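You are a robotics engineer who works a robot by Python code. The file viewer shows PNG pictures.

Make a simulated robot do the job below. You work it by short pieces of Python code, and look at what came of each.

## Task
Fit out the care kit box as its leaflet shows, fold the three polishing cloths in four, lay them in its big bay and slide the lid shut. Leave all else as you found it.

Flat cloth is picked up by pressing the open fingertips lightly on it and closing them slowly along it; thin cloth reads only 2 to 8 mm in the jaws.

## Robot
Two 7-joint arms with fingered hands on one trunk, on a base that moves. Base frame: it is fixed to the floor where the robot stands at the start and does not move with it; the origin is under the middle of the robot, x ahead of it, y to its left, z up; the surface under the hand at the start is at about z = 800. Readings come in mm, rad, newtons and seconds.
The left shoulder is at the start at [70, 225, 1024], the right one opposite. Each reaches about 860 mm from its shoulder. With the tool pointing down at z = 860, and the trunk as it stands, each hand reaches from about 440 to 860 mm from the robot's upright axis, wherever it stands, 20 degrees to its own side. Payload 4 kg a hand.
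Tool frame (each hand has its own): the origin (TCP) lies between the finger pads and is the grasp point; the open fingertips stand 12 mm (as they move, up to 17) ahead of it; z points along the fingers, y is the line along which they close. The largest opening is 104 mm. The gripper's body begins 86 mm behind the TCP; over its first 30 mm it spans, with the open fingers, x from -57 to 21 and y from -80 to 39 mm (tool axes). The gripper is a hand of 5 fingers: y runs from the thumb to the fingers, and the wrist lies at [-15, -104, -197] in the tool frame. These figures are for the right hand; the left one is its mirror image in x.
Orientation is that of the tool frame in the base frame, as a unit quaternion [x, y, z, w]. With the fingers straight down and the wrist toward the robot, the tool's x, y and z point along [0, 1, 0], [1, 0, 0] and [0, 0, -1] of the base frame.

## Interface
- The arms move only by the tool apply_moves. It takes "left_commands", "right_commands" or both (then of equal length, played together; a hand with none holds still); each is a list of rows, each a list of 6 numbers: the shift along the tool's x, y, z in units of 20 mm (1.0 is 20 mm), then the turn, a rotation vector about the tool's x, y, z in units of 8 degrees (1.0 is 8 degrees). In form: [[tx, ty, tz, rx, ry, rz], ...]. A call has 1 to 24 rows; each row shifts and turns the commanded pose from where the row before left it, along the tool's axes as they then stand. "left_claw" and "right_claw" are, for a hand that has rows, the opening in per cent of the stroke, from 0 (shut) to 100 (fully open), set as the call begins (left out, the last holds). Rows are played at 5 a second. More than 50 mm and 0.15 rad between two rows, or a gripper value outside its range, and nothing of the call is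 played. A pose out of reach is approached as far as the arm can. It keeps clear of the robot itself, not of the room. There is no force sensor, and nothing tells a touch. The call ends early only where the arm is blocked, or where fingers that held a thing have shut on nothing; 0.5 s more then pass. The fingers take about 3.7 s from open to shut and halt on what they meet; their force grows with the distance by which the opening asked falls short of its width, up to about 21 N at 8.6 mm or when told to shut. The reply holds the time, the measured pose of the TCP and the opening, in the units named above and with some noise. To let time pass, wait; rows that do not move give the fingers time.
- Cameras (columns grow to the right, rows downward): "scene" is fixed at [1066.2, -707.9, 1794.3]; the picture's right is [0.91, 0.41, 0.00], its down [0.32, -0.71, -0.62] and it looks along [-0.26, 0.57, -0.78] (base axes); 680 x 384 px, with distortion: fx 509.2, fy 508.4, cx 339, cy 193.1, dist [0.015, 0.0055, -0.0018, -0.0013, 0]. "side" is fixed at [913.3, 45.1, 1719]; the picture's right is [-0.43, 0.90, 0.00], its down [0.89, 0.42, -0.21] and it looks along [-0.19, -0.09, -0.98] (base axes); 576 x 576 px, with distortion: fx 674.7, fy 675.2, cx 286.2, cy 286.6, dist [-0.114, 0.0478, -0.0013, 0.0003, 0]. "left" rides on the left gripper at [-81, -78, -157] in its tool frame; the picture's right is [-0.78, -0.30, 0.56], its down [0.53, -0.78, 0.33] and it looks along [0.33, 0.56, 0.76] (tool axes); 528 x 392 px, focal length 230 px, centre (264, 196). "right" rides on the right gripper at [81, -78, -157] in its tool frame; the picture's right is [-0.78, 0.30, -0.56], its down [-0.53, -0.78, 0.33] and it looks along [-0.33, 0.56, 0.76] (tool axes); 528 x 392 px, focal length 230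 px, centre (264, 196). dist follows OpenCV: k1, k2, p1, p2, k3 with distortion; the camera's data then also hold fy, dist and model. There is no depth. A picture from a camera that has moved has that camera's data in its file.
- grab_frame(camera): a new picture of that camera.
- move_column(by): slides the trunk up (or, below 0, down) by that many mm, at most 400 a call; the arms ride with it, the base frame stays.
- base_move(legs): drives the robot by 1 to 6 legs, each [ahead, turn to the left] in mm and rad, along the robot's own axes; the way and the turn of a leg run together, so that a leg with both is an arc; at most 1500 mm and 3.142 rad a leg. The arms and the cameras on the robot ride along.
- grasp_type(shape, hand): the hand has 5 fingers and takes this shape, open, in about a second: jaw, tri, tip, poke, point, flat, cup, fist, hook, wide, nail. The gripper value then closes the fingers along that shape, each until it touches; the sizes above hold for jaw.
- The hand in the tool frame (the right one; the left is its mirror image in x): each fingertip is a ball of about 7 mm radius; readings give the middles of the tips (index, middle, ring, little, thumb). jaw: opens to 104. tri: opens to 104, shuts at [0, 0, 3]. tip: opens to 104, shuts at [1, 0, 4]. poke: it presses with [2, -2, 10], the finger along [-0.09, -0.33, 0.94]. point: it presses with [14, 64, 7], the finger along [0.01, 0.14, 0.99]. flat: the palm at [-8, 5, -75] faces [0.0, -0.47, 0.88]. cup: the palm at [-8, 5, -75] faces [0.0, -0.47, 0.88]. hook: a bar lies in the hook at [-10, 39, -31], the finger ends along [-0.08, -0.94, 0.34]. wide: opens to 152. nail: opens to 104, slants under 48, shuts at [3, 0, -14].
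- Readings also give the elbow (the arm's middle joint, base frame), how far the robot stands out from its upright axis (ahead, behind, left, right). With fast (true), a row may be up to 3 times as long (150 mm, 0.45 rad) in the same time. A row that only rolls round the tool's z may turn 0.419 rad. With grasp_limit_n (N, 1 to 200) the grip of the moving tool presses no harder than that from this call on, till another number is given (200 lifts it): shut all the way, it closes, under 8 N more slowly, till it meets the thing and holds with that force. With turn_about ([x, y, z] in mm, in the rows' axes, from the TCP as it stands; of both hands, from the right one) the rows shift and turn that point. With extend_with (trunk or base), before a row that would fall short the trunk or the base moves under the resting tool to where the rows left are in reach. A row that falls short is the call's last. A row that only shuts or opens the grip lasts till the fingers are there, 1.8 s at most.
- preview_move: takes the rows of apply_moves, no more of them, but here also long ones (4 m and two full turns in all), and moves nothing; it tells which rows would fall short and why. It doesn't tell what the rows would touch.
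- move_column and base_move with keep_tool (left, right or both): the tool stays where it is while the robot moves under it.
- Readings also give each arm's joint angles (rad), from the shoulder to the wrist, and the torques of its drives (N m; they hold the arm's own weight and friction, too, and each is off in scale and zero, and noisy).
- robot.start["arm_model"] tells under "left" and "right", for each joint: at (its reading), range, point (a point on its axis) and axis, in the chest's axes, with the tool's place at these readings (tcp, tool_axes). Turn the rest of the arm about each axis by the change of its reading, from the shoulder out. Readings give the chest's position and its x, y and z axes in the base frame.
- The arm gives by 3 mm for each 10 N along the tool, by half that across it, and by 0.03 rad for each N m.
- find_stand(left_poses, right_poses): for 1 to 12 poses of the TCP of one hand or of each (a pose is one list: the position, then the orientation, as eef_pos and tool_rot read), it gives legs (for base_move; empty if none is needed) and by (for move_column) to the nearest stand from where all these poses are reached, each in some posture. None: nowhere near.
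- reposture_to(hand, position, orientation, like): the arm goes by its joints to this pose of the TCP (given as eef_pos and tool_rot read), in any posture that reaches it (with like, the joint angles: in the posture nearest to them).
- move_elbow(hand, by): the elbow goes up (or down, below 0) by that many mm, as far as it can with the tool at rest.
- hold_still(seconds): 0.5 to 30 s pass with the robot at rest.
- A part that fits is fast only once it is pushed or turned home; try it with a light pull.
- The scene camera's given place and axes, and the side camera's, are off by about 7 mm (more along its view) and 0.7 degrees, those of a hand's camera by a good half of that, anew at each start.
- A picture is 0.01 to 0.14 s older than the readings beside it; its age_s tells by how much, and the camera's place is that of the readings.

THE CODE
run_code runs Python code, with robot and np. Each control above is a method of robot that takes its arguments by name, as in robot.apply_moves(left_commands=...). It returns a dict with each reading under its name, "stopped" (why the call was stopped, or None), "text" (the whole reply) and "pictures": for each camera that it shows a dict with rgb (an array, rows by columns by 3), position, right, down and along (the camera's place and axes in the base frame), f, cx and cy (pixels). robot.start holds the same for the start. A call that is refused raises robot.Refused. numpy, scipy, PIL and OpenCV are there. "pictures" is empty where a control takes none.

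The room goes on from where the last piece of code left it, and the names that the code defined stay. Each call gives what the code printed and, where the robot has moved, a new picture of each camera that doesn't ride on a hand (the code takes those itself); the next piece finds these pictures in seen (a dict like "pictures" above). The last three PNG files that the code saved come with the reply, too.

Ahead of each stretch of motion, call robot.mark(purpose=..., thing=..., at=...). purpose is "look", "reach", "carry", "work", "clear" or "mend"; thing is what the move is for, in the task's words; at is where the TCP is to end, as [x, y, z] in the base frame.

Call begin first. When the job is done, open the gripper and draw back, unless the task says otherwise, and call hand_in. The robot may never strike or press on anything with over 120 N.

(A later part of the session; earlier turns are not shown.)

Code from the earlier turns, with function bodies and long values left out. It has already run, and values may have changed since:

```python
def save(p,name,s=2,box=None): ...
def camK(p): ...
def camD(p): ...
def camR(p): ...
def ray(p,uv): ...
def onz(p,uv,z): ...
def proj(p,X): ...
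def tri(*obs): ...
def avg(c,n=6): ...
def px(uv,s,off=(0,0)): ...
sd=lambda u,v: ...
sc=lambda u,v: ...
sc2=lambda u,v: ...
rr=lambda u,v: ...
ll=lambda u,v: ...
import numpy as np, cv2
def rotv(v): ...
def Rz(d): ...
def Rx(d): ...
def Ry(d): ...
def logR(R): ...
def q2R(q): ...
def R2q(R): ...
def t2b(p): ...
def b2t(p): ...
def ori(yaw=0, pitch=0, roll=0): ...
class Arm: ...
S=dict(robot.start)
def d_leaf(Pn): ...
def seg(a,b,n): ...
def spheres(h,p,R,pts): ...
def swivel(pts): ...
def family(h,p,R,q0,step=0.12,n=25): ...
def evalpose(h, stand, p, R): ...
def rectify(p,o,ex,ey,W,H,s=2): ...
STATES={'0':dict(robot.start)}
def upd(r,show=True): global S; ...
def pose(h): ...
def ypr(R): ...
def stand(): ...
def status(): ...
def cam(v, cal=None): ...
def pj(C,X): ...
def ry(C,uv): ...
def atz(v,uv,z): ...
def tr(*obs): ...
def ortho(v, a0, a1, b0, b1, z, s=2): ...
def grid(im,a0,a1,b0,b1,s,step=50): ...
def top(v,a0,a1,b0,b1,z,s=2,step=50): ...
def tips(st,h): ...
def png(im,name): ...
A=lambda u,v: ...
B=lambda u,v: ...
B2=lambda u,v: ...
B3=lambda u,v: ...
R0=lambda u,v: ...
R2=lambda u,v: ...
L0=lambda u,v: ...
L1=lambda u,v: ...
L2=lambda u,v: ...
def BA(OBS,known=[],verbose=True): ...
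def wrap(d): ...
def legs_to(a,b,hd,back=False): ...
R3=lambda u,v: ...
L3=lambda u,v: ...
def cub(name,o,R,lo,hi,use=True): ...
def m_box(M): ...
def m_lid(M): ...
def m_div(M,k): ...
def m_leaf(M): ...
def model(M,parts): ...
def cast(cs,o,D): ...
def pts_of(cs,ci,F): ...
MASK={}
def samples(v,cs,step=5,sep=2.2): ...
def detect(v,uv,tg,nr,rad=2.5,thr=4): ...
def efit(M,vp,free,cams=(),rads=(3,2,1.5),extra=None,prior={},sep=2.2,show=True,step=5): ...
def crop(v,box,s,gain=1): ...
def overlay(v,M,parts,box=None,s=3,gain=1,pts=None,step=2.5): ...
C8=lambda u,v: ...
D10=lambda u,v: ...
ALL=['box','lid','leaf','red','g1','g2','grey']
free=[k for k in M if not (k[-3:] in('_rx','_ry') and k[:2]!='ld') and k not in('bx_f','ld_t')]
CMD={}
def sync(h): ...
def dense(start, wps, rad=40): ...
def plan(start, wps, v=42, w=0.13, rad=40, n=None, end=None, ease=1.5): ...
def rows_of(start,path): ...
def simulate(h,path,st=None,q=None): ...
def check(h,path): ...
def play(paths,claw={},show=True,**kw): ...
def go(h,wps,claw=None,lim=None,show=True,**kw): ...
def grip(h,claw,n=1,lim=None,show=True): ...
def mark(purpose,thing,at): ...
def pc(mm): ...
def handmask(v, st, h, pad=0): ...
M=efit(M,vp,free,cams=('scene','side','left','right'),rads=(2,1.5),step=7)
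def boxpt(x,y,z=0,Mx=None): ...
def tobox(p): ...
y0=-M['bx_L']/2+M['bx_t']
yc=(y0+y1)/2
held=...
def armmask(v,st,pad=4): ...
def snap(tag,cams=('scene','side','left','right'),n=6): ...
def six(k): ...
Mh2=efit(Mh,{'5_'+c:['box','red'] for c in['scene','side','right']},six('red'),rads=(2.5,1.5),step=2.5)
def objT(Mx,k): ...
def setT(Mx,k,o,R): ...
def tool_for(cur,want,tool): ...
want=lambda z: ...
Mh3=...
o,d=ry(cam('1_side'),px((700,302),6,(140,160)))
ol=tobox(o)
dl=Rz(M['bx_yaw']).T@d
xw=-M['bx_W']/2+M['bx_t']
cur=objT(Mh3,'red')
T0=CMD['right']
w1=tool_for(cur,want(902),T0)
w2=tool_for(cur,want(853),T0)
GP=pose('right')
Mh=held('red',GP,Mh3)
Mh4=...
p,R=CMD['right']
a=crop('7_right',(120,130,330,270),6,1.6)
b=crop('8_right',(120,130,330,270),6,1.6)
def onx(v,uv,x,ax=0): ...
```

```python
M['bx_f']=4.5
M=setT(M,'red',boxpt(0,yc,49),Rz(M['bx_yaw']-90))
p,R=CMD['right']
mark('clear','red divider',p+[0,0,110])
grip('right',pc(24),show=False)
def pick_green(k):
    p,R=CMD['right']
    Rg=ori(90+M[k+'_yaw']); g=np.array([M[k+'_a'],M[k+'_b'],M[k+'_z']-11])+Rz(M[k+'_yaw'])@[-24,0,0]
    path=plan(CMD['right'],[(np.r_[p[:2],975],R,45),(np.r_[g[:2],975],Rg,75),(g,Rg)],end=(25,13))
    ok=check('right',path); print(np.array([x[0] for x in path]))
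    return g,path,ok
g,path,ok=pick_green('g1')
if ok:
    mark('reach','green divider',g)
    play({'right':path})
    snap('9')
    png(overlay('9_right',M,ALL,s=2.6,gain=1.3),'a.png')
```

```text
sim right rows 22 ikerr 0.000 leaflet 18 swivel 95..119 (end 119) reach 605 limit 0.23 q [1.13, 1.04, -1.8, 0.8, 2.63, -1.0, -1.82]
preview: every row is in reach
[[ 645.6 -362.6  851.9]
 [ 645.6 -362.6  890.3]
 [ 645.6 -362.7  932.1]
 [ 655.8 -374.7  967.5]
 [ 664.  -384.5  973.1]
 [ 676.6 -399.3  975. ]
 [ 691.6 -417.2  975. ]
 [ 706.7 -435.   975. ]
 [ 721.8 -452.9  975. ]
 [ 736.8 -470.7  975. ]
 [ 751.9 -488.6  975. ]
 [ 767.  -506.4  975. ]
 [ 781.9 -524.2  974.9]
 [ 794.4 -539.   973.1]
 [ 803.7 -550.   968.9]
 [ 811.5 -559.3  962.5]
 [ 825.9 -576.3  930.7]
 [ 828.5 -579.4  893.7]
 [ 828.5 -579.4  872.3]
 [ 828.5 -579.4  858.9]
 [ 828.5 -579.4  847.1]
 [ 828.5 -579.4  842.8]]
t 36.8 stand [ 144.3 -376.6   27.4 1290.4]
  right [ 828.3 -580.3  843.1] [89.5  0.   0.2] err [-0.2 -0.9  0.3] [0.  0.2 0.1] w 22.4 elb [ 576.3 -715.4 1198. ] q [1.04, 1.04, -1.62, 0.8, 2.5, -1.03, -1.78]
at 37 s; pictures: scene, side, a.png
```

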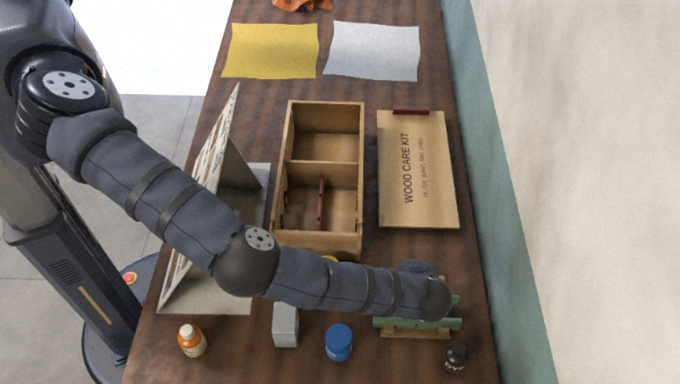

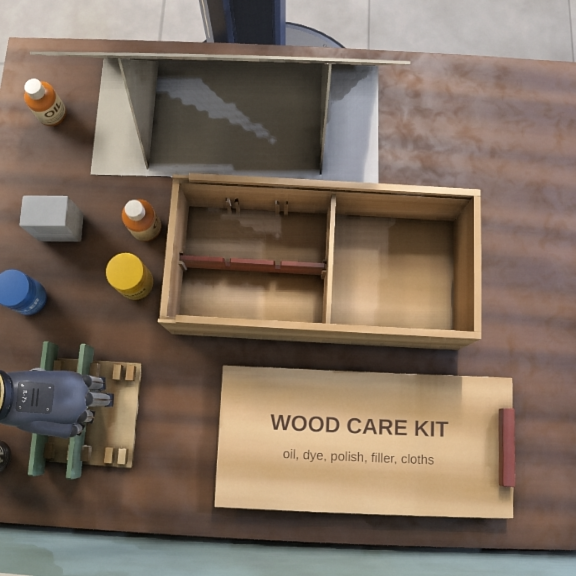

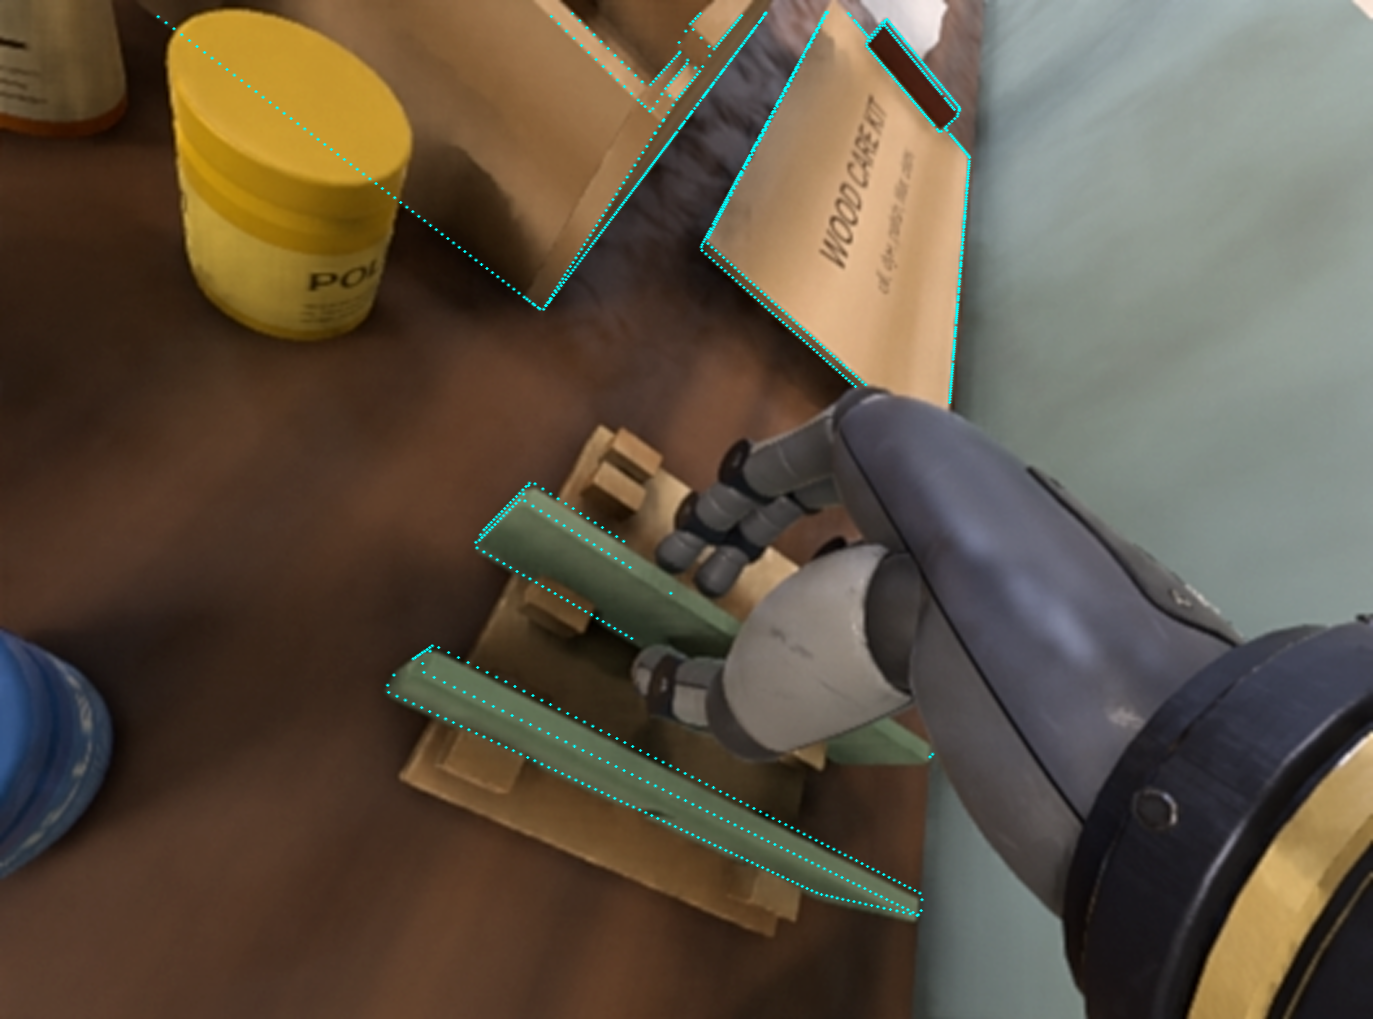

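```python
def carry_green(k,ys,tag):
    global GP,Mh2
    grip('right',0,n=1,show=False); print('w',S['right_grip_width'],S['right_fingertips'])
    GP=pose('right'); g,Rg=CMD['right']
    cur=objT(M,k); hov,Rb=tool_for(cur,(np.r_[boxpt(0,ys)[:2],964],Rz(M['bx_yaw'])),CMD['right'])
    path=plan(CMD['right'],[(g+[0,0,40],Rg,15),(g+[-10,10,150],Rg,60),(hov+[0,0,40],Rb,35),(hov,Rb)],end=(15,15))
    ok=check('right',path); q=simulate('right',path); simulate('right',plan(path[-1],[(hov-[0,0,115],Rb)]),q=q)
    if not ok or S['right_grip_width']>8: return
    mark('carry','green divider',hov); play({'right':path}); print(S['right_fingertips'])
    snap(tag); Mh=held(k,GP,M)
    Mh2=efit(Mh,{tag+'_'+c:['box','red',k] for c in['scene','side','right']},six(k),rads=(3,2,1.5),step=2.5)
    print([round(float(Mh[x]),2) for x in six(k)]); print('in box',tobox(objT(Mh2,k)[0]))
    png(overlay(tag+'_right',Mh2,['box','red',k],(60,80,420,380),4,gain=1.4),'a.png')
    png(overlay(tag+'_side',Mh2,['box','red',k],(150,160,350,340),7),'b.png')
png(grid(ortho('9_side',550,745,-480,-250,850,6),550,745,-480,-250,6,10),'c.png')
print([boxpt(0,yc+s*34) for s in (1,-1)])
carry_green('g1',yc+34,'10')
```

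```text
[array([ 645.9, -329.9,  802. ]), array([ 644.9, -397.9,  802. ])]
w 1.4 [[8.6, 6.8, 3.8], [-7.8, 6.3, 4.6], [-25.3, -7.0, -60.9], [-35.9, -7.2, -65.6], [0.3, -9.0, 3.6]]
sim right rows 14 ikerr 0.000 leaflet 53 swivel 99..112 (end 100) reach 599 limit 0.38 q [1.4, 1.1, -1.84, 2.03, 1.4, -0.59, -0.15]
preview: every row is in reach
sim right rows 14 ikerr 0.000 leaflet 53 swivel 99..112 (end 100) reach 599 limit 0.38 q [1.4, 1.1, -1.84, 2.03, 1.4, -0.59, -0.15]
sim right rows 5 ikerr 0.000 leaflet 40 swivel 101..107 (end 107) reach 428 limit 0.50 q [1.19, 0.96, -1.92, 1.81, 1.27, -0.36, -0.17]
t 41.7 stand [ 144.1 -376.6   27.4 1291.1]
  right [ 620.7 -330.8  953.5] [89.5 -0.1  0.2] err [-1.2 -1.3  0.5] [-0.1  0.2  0.3] w 1.5 elb [ 583.3 -724.8 1250. ] q [1.34, 1.11, -1.76, 2.03, 1.4, -0.62, -0.17]
[[8.6, 6.8, 3.8], [-9.3, 6.9, 4.0], [-24.9, -5.2, -64.8], [-36.9, -5.3, -69.7], [0.3, -9.0, 3.6]]
g1_a 646.22(0.55), g1_b -329.19(0.41), g1_z 961.05(0.57), g1_yaw 0.20(0.30), g1_ry 1.81(0.46), g1_rx -2.51(0.26)
{'10_scene': (573, 0.12), '10_side': (1225, 0.25), '10_right': (911, 0.25)}
[645.06, -330.13, 964.06, -0.6, 0.02, -0.11]
in box [  0.3 -56.  159.1]
at 42 s; pictures: scene, side, c.png, a.png, b.png
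```

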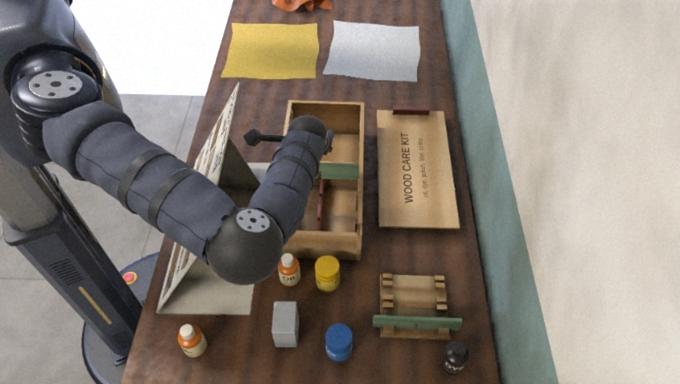

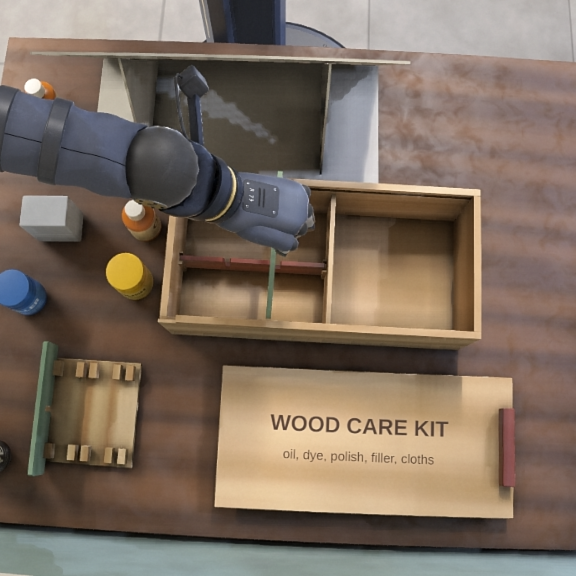

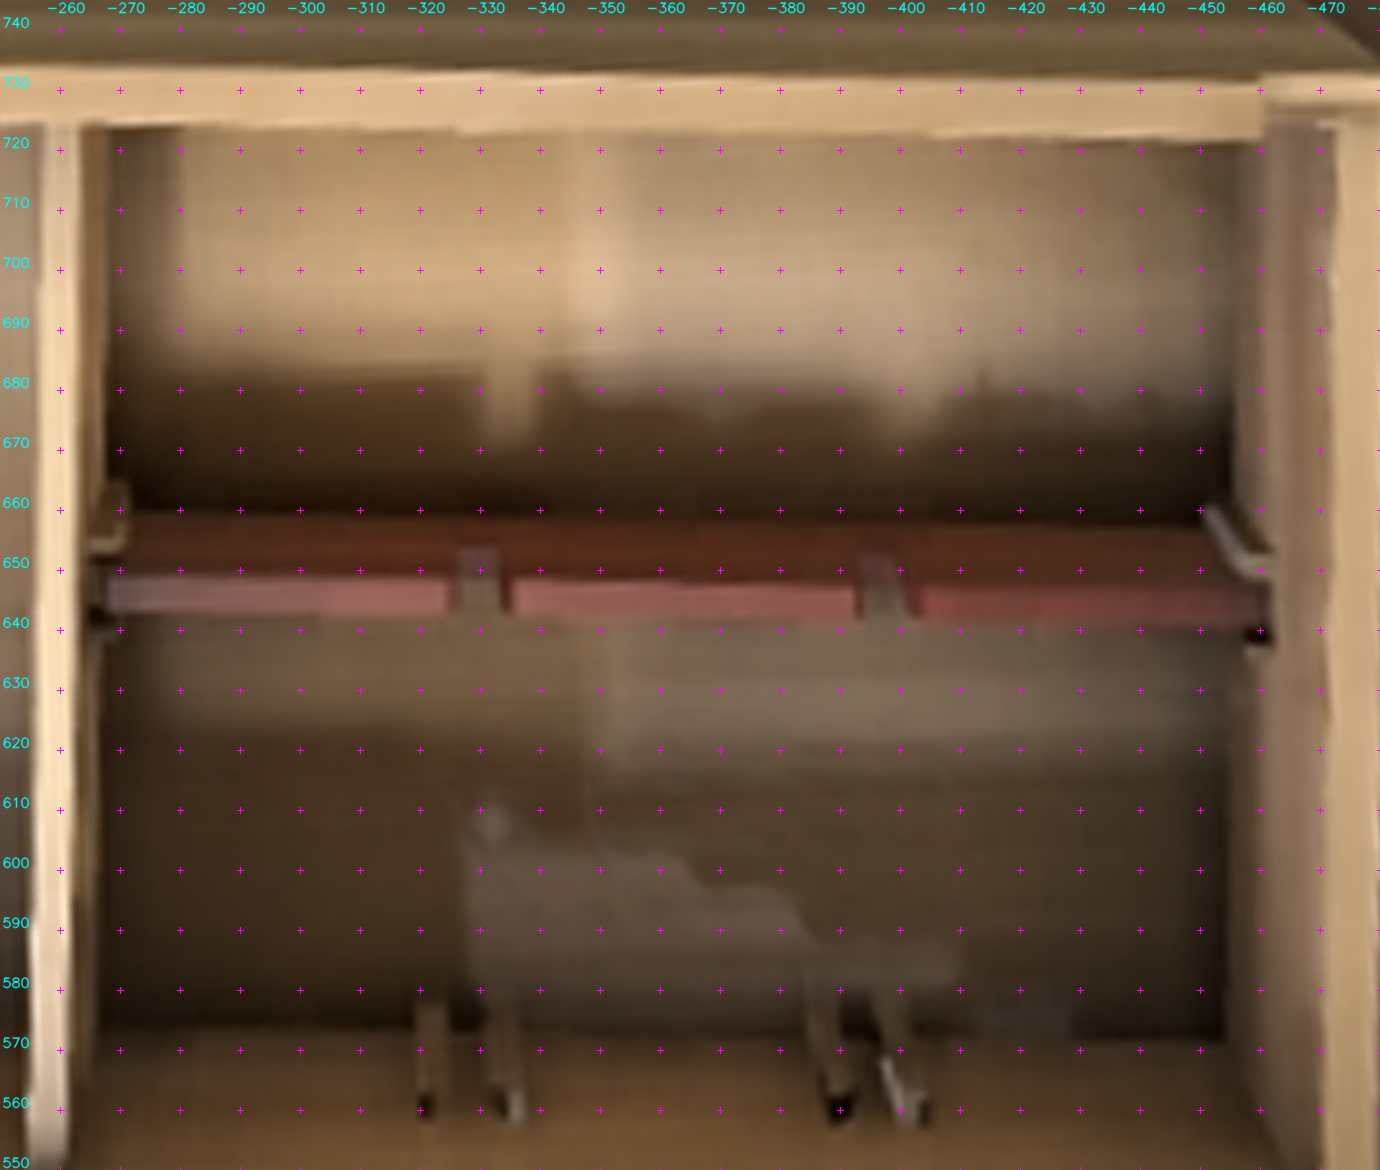

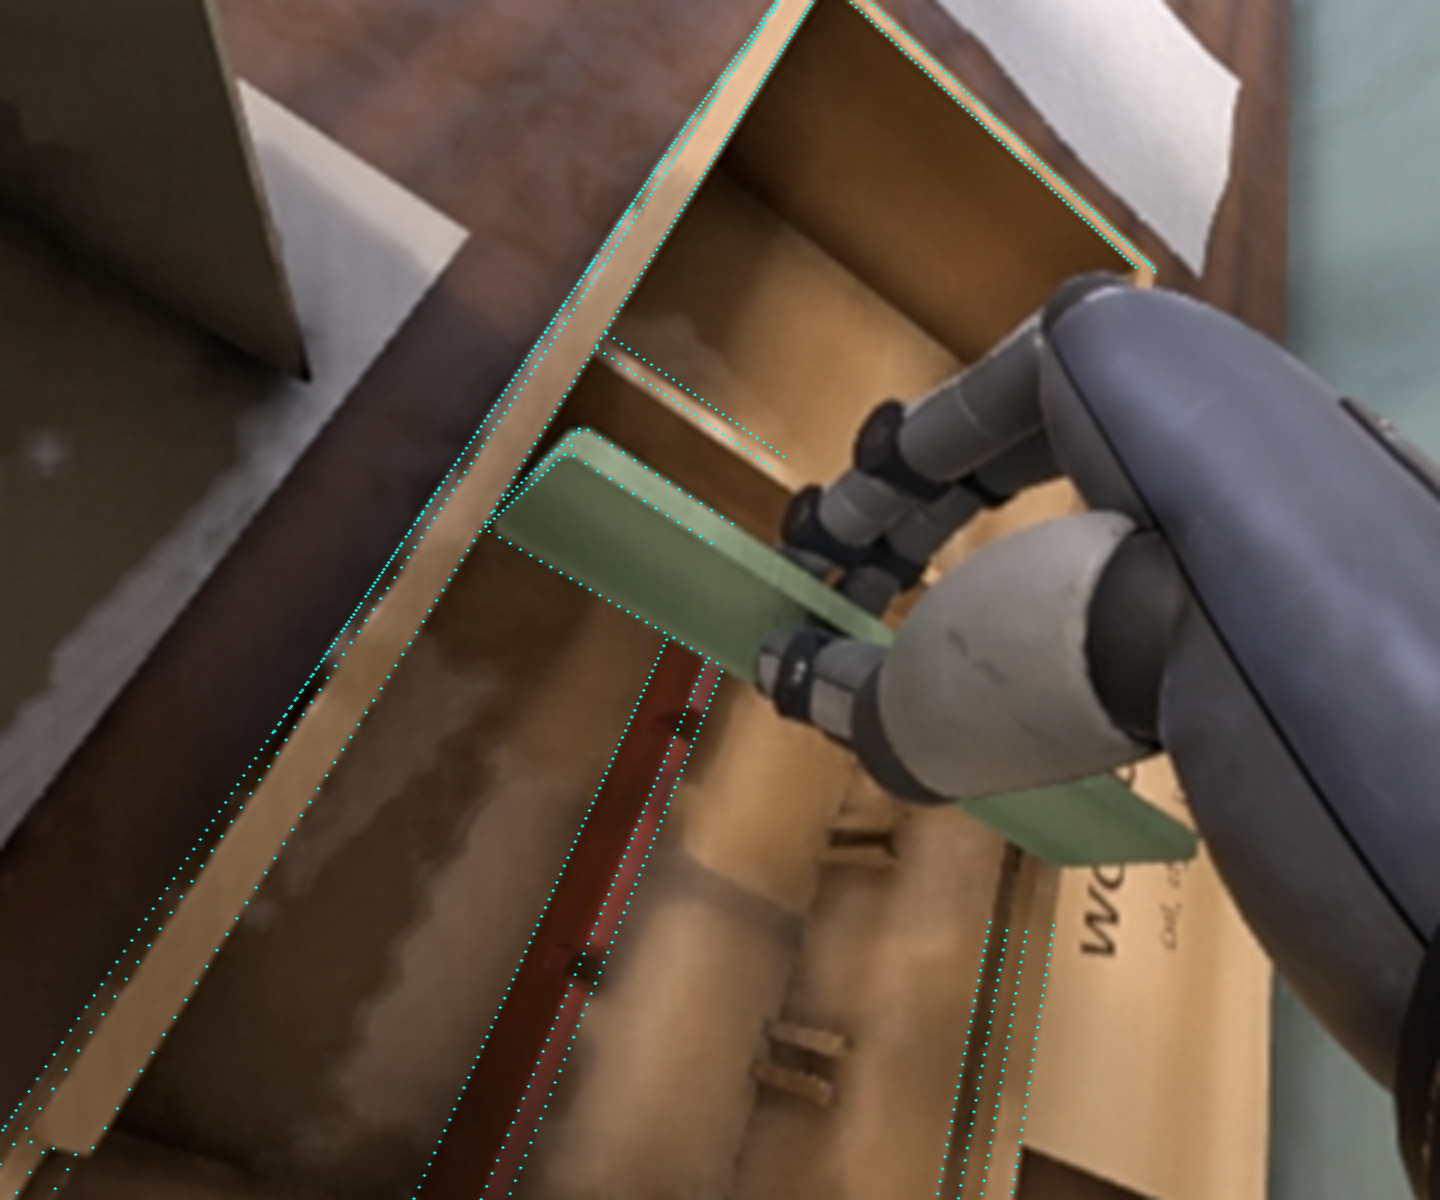

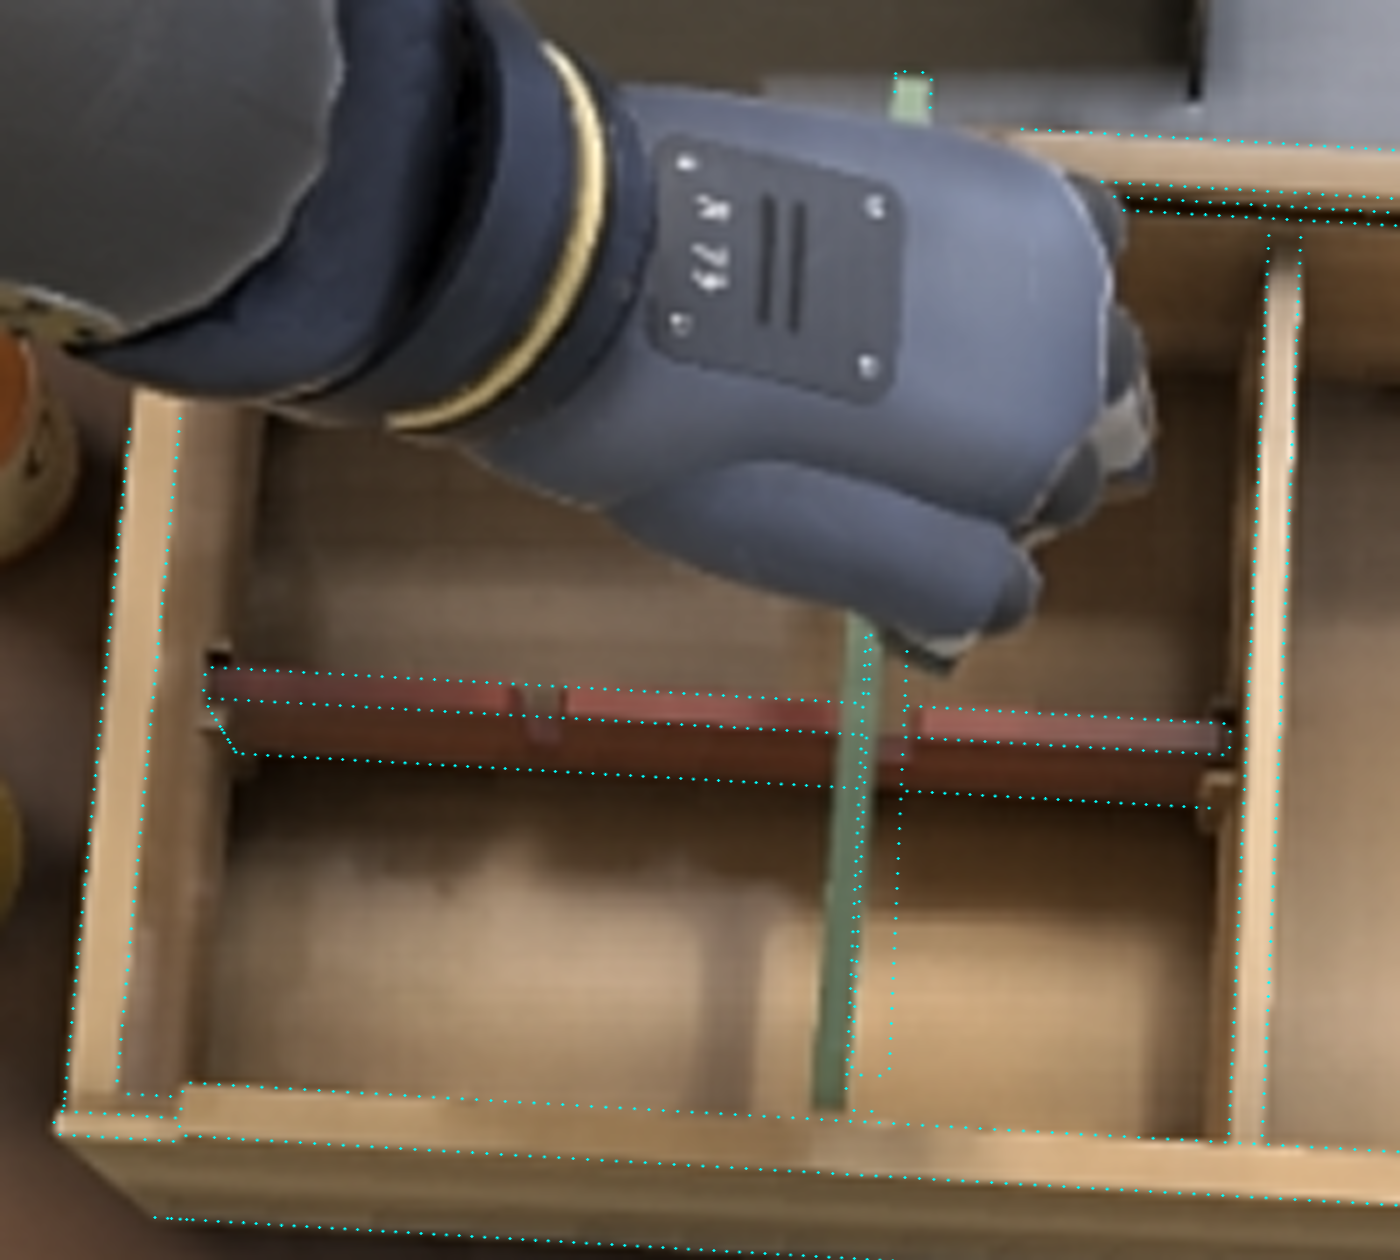

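```python
def refit_green(k,tag,e1,e2,z):
    a=atz(tag+'_side',px(e1,7,(150,160)),z); b=atz(tag+'_side',px(e2,7,(150,160)),z); print(a,b,np.linalg.norm(a-b))
    Mh=setT(M,k,(a+b)/2,Rz(np.degrees(np.arctan2(b[1]-a[1],b[0]-a[0]))))
    return fit_green(k,tag,Mh)
def fit_green(k,tag,Mh,rads=(2,1.5,1.2)):
    Mh2=efit(Mh,{tag+'_'+c:['box','red',k] for c in['scene','side','right']},six(k),rads=rads,step=2.5)
    print([round(float(Mh[x]),2) for x in six(k)]); print('in box',tobox(objT(Mh2,k)[0]))
    png(overlay(tag+'_right',Mh2,['box','red',k],(140,140,400,320),5.5,gain=1.4),'a.png')
    png(overlay(tag+'_side',Mh2,['box','red',k],(200,160,330,340),7),'b.png')
    png(overlay(tag+'_scene',Mh2,['box','red',k],(270,130,380,240),9),'c.png')
    return Mh2
M['bx_mh']=89
M=efit(M,{v:['box'] for v in ['1_scene','0_left','1_left','2_left','10_right','10_scene']},['bx_mh'],step=5)
armmask('10_side',STATES['10'],pad=-3); armmask('10_scene',STATES['10'],pad=0)
MASK['10_right'][275:305,305:362]=False
Mh2=refit_green('g1','10',(912,76),(828,1108),963)
```

```text
bx_mh 86.73(0.11)
{'1_scene': (452, 0.12), '0_left': (471, 0.25), '1_left': (484, 0.12), '2_left': (490, 0.12), '10_right': (400, 0.25), '10_scene': (275, 0.12)}
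[ 560.1 -329.7  963. ] [ 739.4 -335.4  963. ] 179.43096541526563
g1_a 643.53(0.44), g1_b -332.27(0.10), g1_z 965.14(0.22), g1_yaw -1.89(0.09), g1_ry -0.64(0.21), g1_rx -2.10(0.18)
{'10_scene': (568, 0.07), '10_side': (1291, 0.2), '10_right': (986, 0.2)}
[649.77, -332.53, 963.0, -1.81, 0.0, 0.0]
in box [ -2.3 -59.1 163.2]
at 42 s; pictures: a.png, b.png, c.png
```

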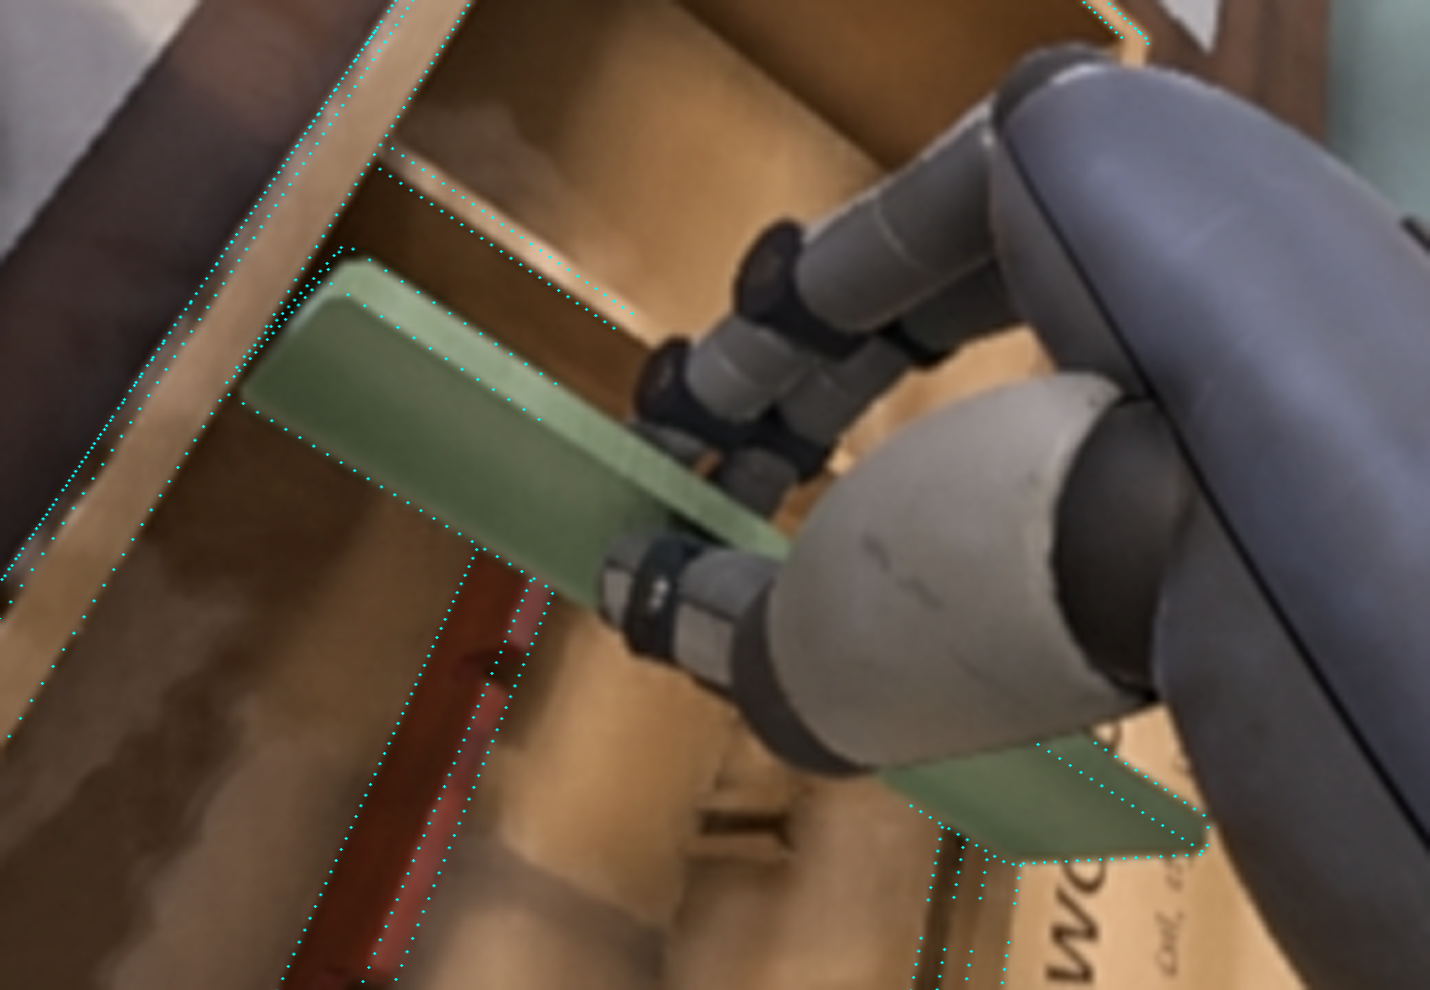

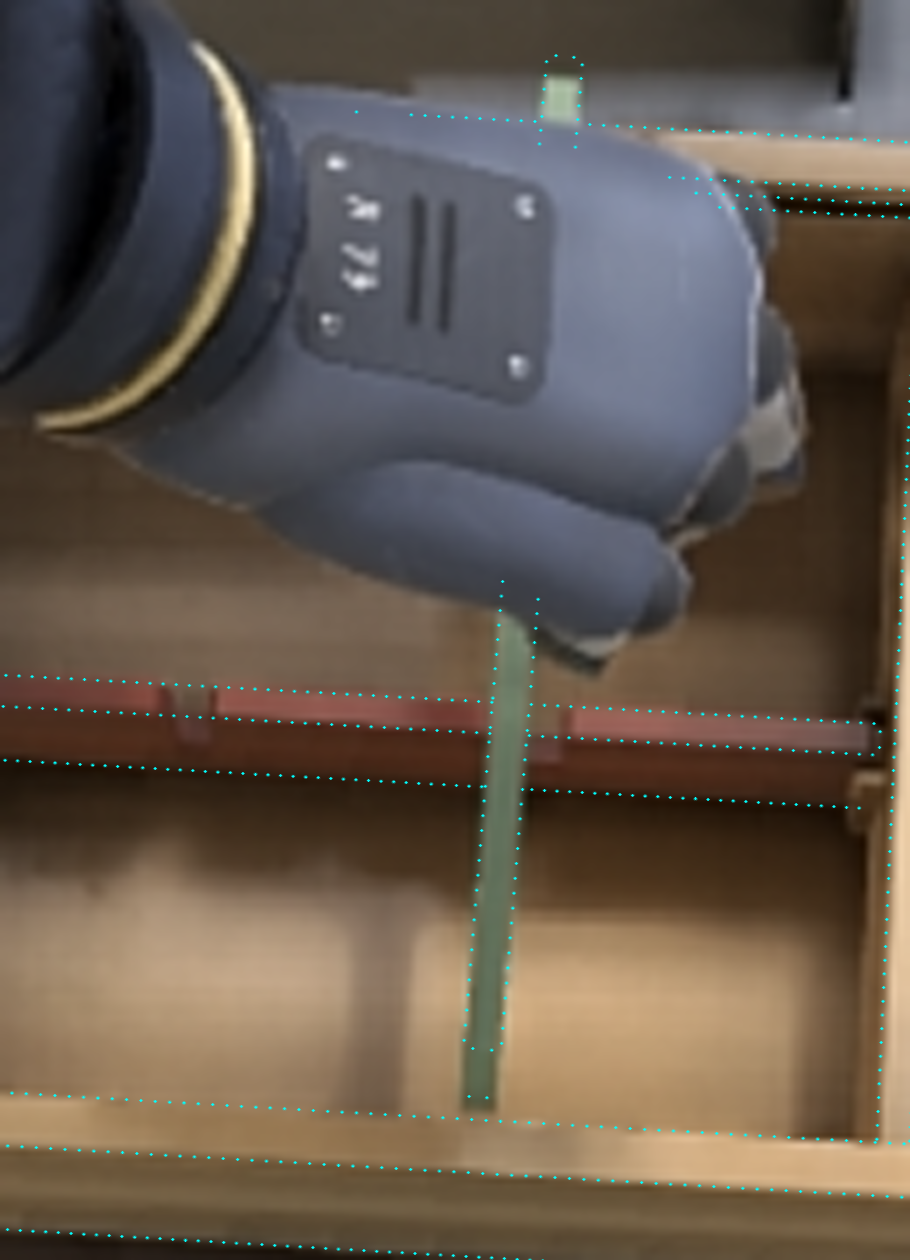

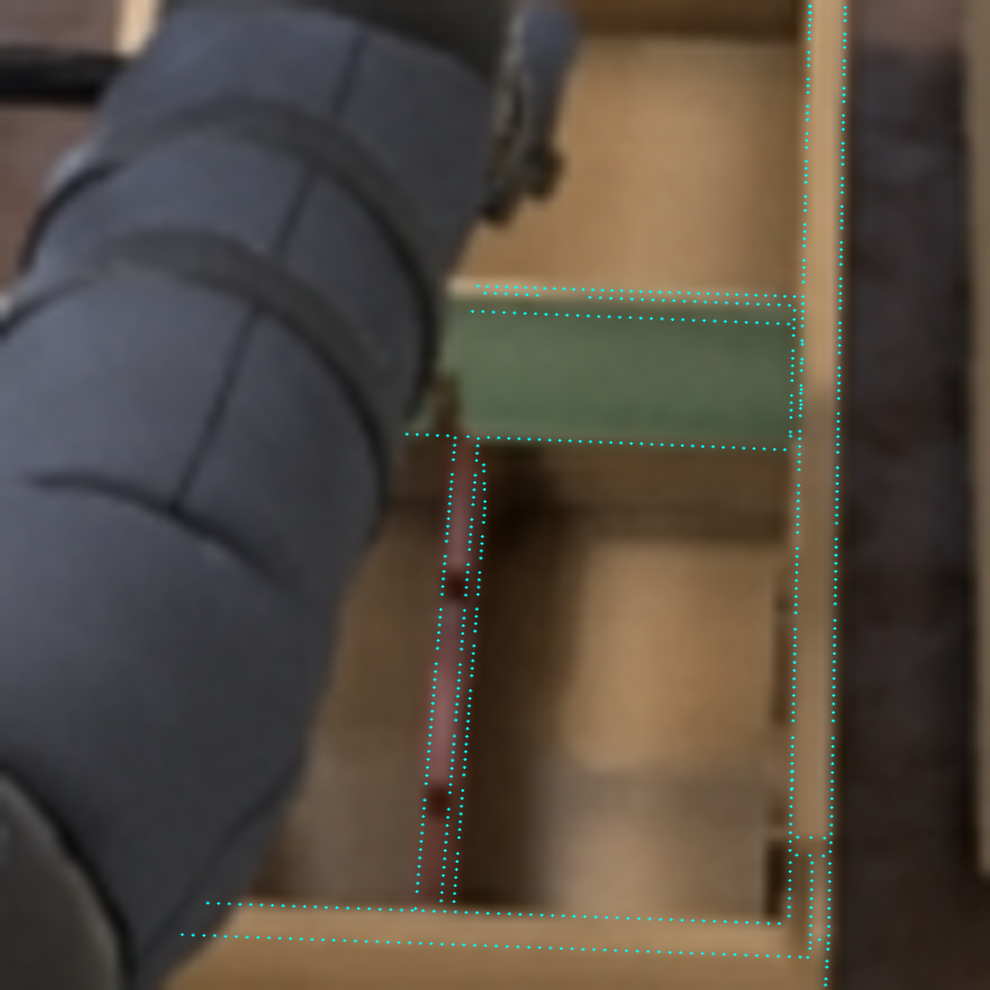

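```python
Mh=dict(Mh2); Mh['g1_a']=646.3; Mh['g1_ry']=0; Mh['g1_z']=964.3
Mh2=fit_green('g1','10',Mh,rads=(1.2,1.2))
```

```text
g1_a 643.50(0.47), g1_b -332.31(0.10), g1_z 965.20(0.22), g1_yaw -1.87(0.09), g1_ry -0.64(0.21), g1_rx -2.07(0.18)
{'10_scene': (567, 0.07), '10_side': (1289, 0.2), '10_right': (988, 0.2)}
[646.3, -332.27, 964.3, -1.89, 0.0, -2.1]
in box [ -2.3 -59.1 163.2]
at 42 s; pictures: a.png, b.png, c.png
```

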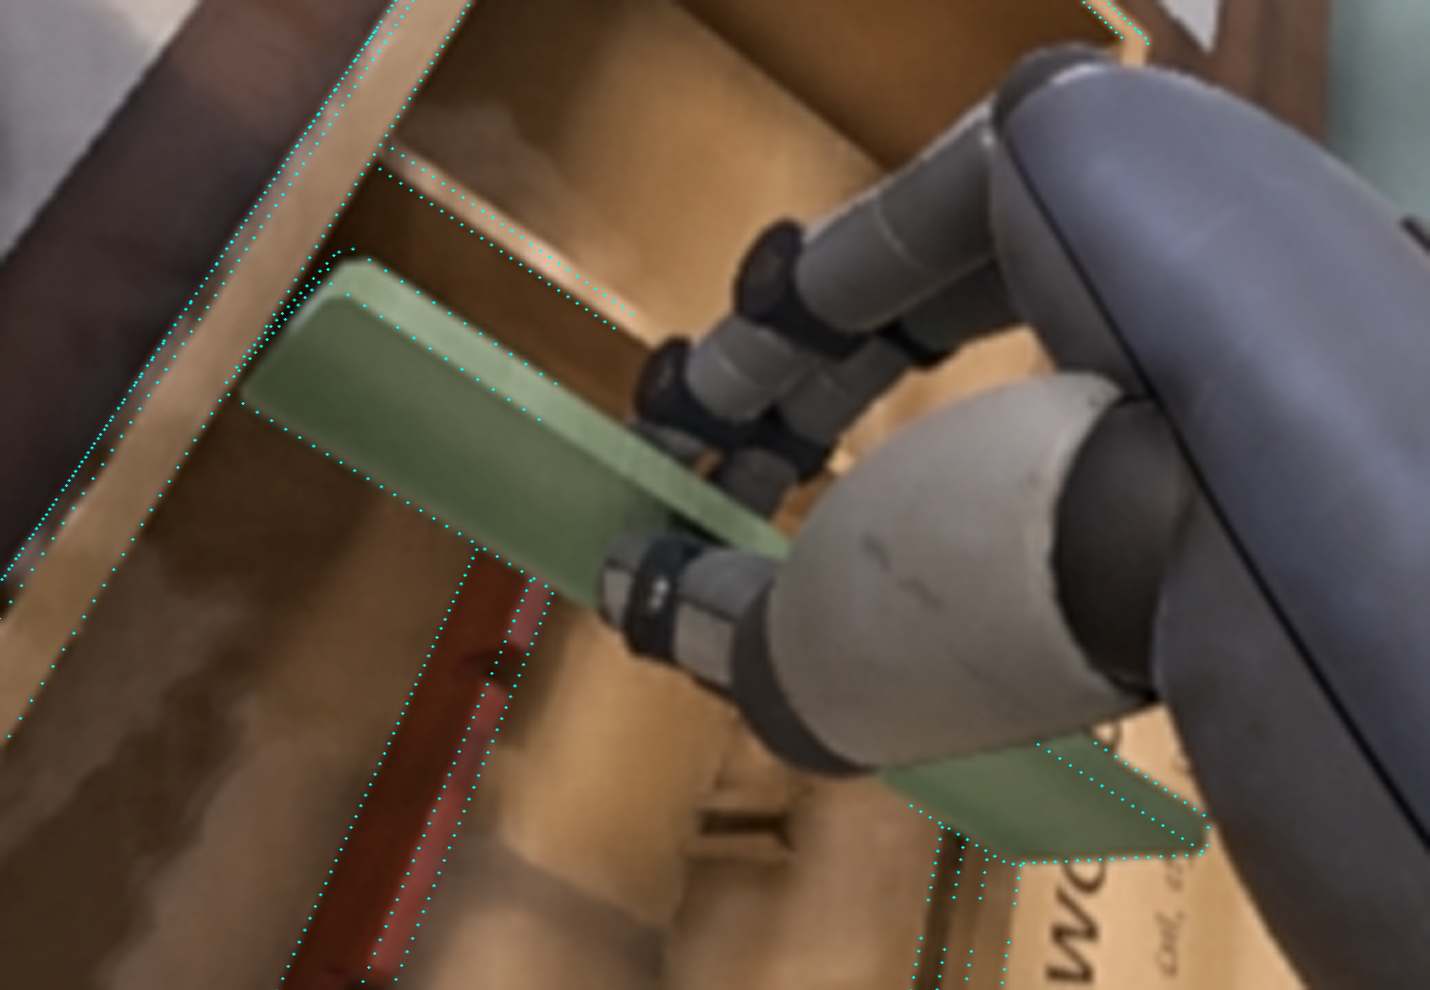

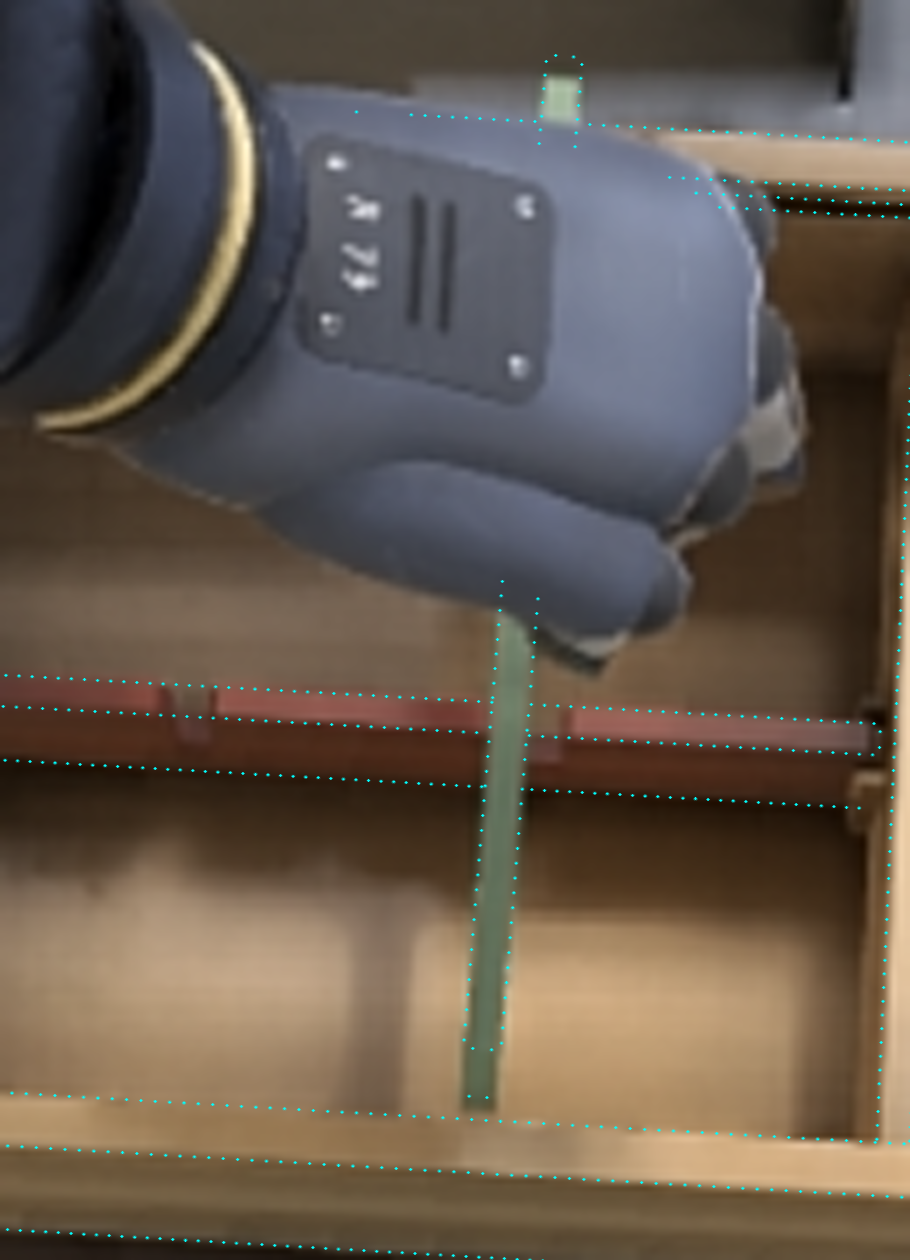

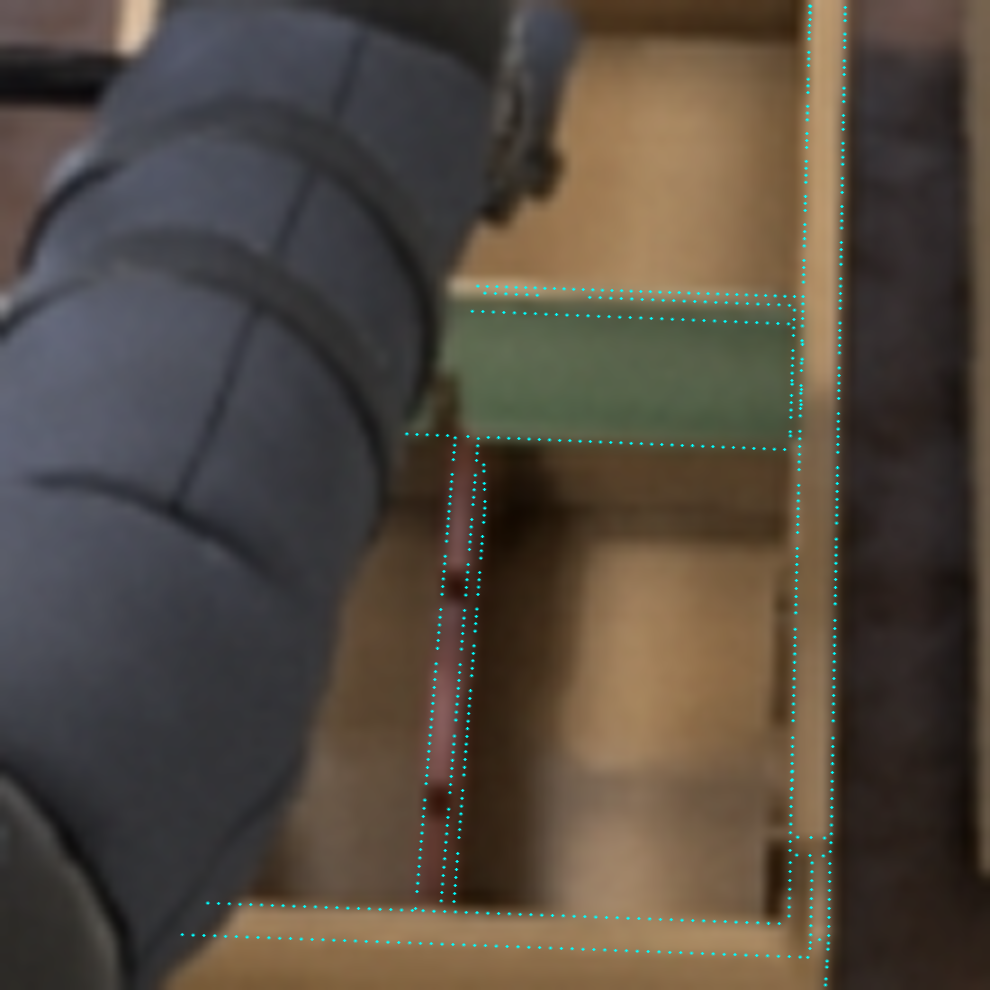

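```python
def m_div(M,k):
    o=[M[k+'_a'],M[k+'_b'],M[k+'_z']];R=Rz(M[k+'_yaw'])@Ry(M[k+'_ry'])@Rx(M[k+'_rx']);L=(M['red_L'] if k[:3]=='red' else M['g_L'])/2;t=M['dv_t']/2
    return [cub(k,o,R,[-L,-t,-M['dv_H']],[L,t,0])]
def model(M,parts):
    c=[]
    for p in parts:
        if p=='box': c+=m_box(M)
        elif p=='lid': c+=m_lid(M)
        elif p=='leaf': c+=m_leaf(M)
        elif p=='grey': c.append(cub('grey',[M['gr_a'],M['gr_b'],M['gr_z']],Rz(M['gr_yaw']),[-M['gr_W']/2,-M['gr_L']/2,-M['gr_H']],[M['gr_W']/2,M['gr_L']/2,0]))
        else: c+=m_div(M,p)
    return c
MJ=setT(M,'redR',[853.23,-529.88,853.78],Rz(-0.61)); MJ=setT(MJ,'gA',[646,-332.3,964.5],objT(Mh2,'g1')[1]); MJ=setT(MJ,'redB',*objT(Mh3,'red'))
base=['box','lid','leaf','grey']
vp2={v:base+['redR','g1','g2'] for v in ['1_side','1_scene','0_left','1_left','2_left','3_left','0_right','3_right','4_right']}
vp2.update({'5_right':['box','lid','redB'],'9_right':base+['g1','g2','red'],'9_side':base+['red'],'10_right':base+['red','gA'],'10_side':['box','red','gA'],'10_scene':['box','red','gA'],'6_right':['box','redB'],'6_side':['box','redB'],'6_scene':['box','redB'],'7_right':['box','red'],'8_right':['box','red']})
del vp2['5_right']
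free2=[k for k in free if k[:4]!='red_' or k=='red_L']+['redR_a','redR_b','redR_z','redR_yaw','red_a','red_b','red_z','red_yaw','red_rx']+six('gA')+six('redB')
MJ2=efit(MJ,vp2,free2,cams=('scene','side','left','right'),rads=(2,1.5),step=5)
print('in box',tobox(objT(MJ2,'gA')[0]))
png(overlay('10_right',MJ2,['box','red','gA'],(140,140,400,320),5.5,gain=1.4,pts=tips(STATES['10'],'right')),'a.png')
png(np.hstack([overlay('10_side',MJ2,['box','red','gA'],(240,160,330,340),7),overlay('4_right',MJ2,[],(220,170,310,296),10,pts=tips(STATES['4'],'right'))]),'b.png')
```

```text
zt 800.90(1.20), bx_a 646.52(0.04), bx_b -272.77(0.04), bx_yaw -0.80(0.01), bx_W 193.53(0.05), bx_L 397.15(0.08), bx_t 9.01(0.04), bx_H 111.45(0.19), bx_g0 96.52(0.19), bx_g1 104.02(0.19), bx_ts 4.15(0.10), bx_mw 11.43(0.04), bx_mt 5.98(0.03), bx_mh 87.86(0.22), bx_rw 9.25(0.03), bx_rs 23.12(0.18), ld_a 875.08(0.07), ld_b -203.11(0.09), ld_z 827.35(1.16), ld_yaw -0.21(0.02), ld_rx 0.06(0.03), ld_ry 0.02(0.06), ld_W 182.99(0.09), ld_L 387.70(0.15), ld_hw 98.74(0.33), ld_h0 4.16(0.21), ld_ht 15.07(0.18), ld_hh 18.89(0.20), lf_a 317.34(0.14), lf_b -401.72(0.10), lf_yaw 0.41(0.02), lf_W 419.78(0.16), lf_D 193.12(0.17), lf_tilt 29.71(0.05), lf_H 303.00(10.00), gr_a 593.08(0.11), gr_b -645.21(0.14), gr_z 873.75(1.22), gr_yaw 1.33(0.21), gr_W 42.76(0.16), gr_L 62.37(0.22), gr_H 74.26(0.51), red_L 196.18(0.26), g_L 173.57(0.26), dv_t 6.07(0.05), dv_H 44.80(0.17), g1_a 852.22(0.19), g1_b -579.69(0.06), g1_z 852.39(1.19), g1_yaw -0.59(0.05), g2_a 851.75(0.17), g2_b -629.88(0.07), g2_z 851.82(1.19), g2_yaw -0.64(0.05), redR_a 852.92(0.18), redR_b -529.84(0.08), redR_z 852.62(1.19), redR_yaw -0.67(0.06), red_a 644.87(0.08), red_b -363.25(0.22), red_z 850.51(1.18), red_yaw -90.88(0.05), red_rx 0.08(0.13), gA_a 643.57(0.75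), gA_b -332.33(0.15), gA_z 964.69(1.23), gA_yaw -1.88(0.13), gA_ry -0.78(0.30), gA_rx -2.06(0.28), redB_a 645.43(0.14), redB_b -363.30(0.22), redB_z 906.40(1.23), redB_yaw -90.53(0.09), redB_ry 0.15(0.30), redB_rx 0.04(0.20)
{'1_side': (1386, 0.13), '1_scene': (1169, 0.13), '0_left': (640, 0.14), '1_left': (760, 0.14), '2_left': (928, 0.13), '3_left': (283, 0.13), '0_right': (403, 0.24), '3_right': (966, 0.14), '4_right': (656, 0.19), '9_right': (399, 0.26), '9_side': (1150, 0.13), '10_right': (578, 0.16), '10_side': (653, 0.13), '10_scene': (330, 0.13), '6_right': (337, 0.14), '6_side': (598, 0.13), '6_scene': (275, 0.12), '7_right': (264, 0.24), '8_right': (264, 0.13)}
{'scene': array([-4.6,  3.8,  9.4,  6.1, -5.2, -3.2]), 'side': array([-5. ,  1.9, -4.6, -1.5, -7.1, -2.2]), 'left': array([ 1.1, -4.1, -0.4, -8.9,  0. , -6.8]), 'right': array([-0.4,  2.7, -0.5,  1.1, -0.5,  4.5])}
in box [ -2.3 -59.1 162.7]
at 42 s; pictures: a.png, b.png
```

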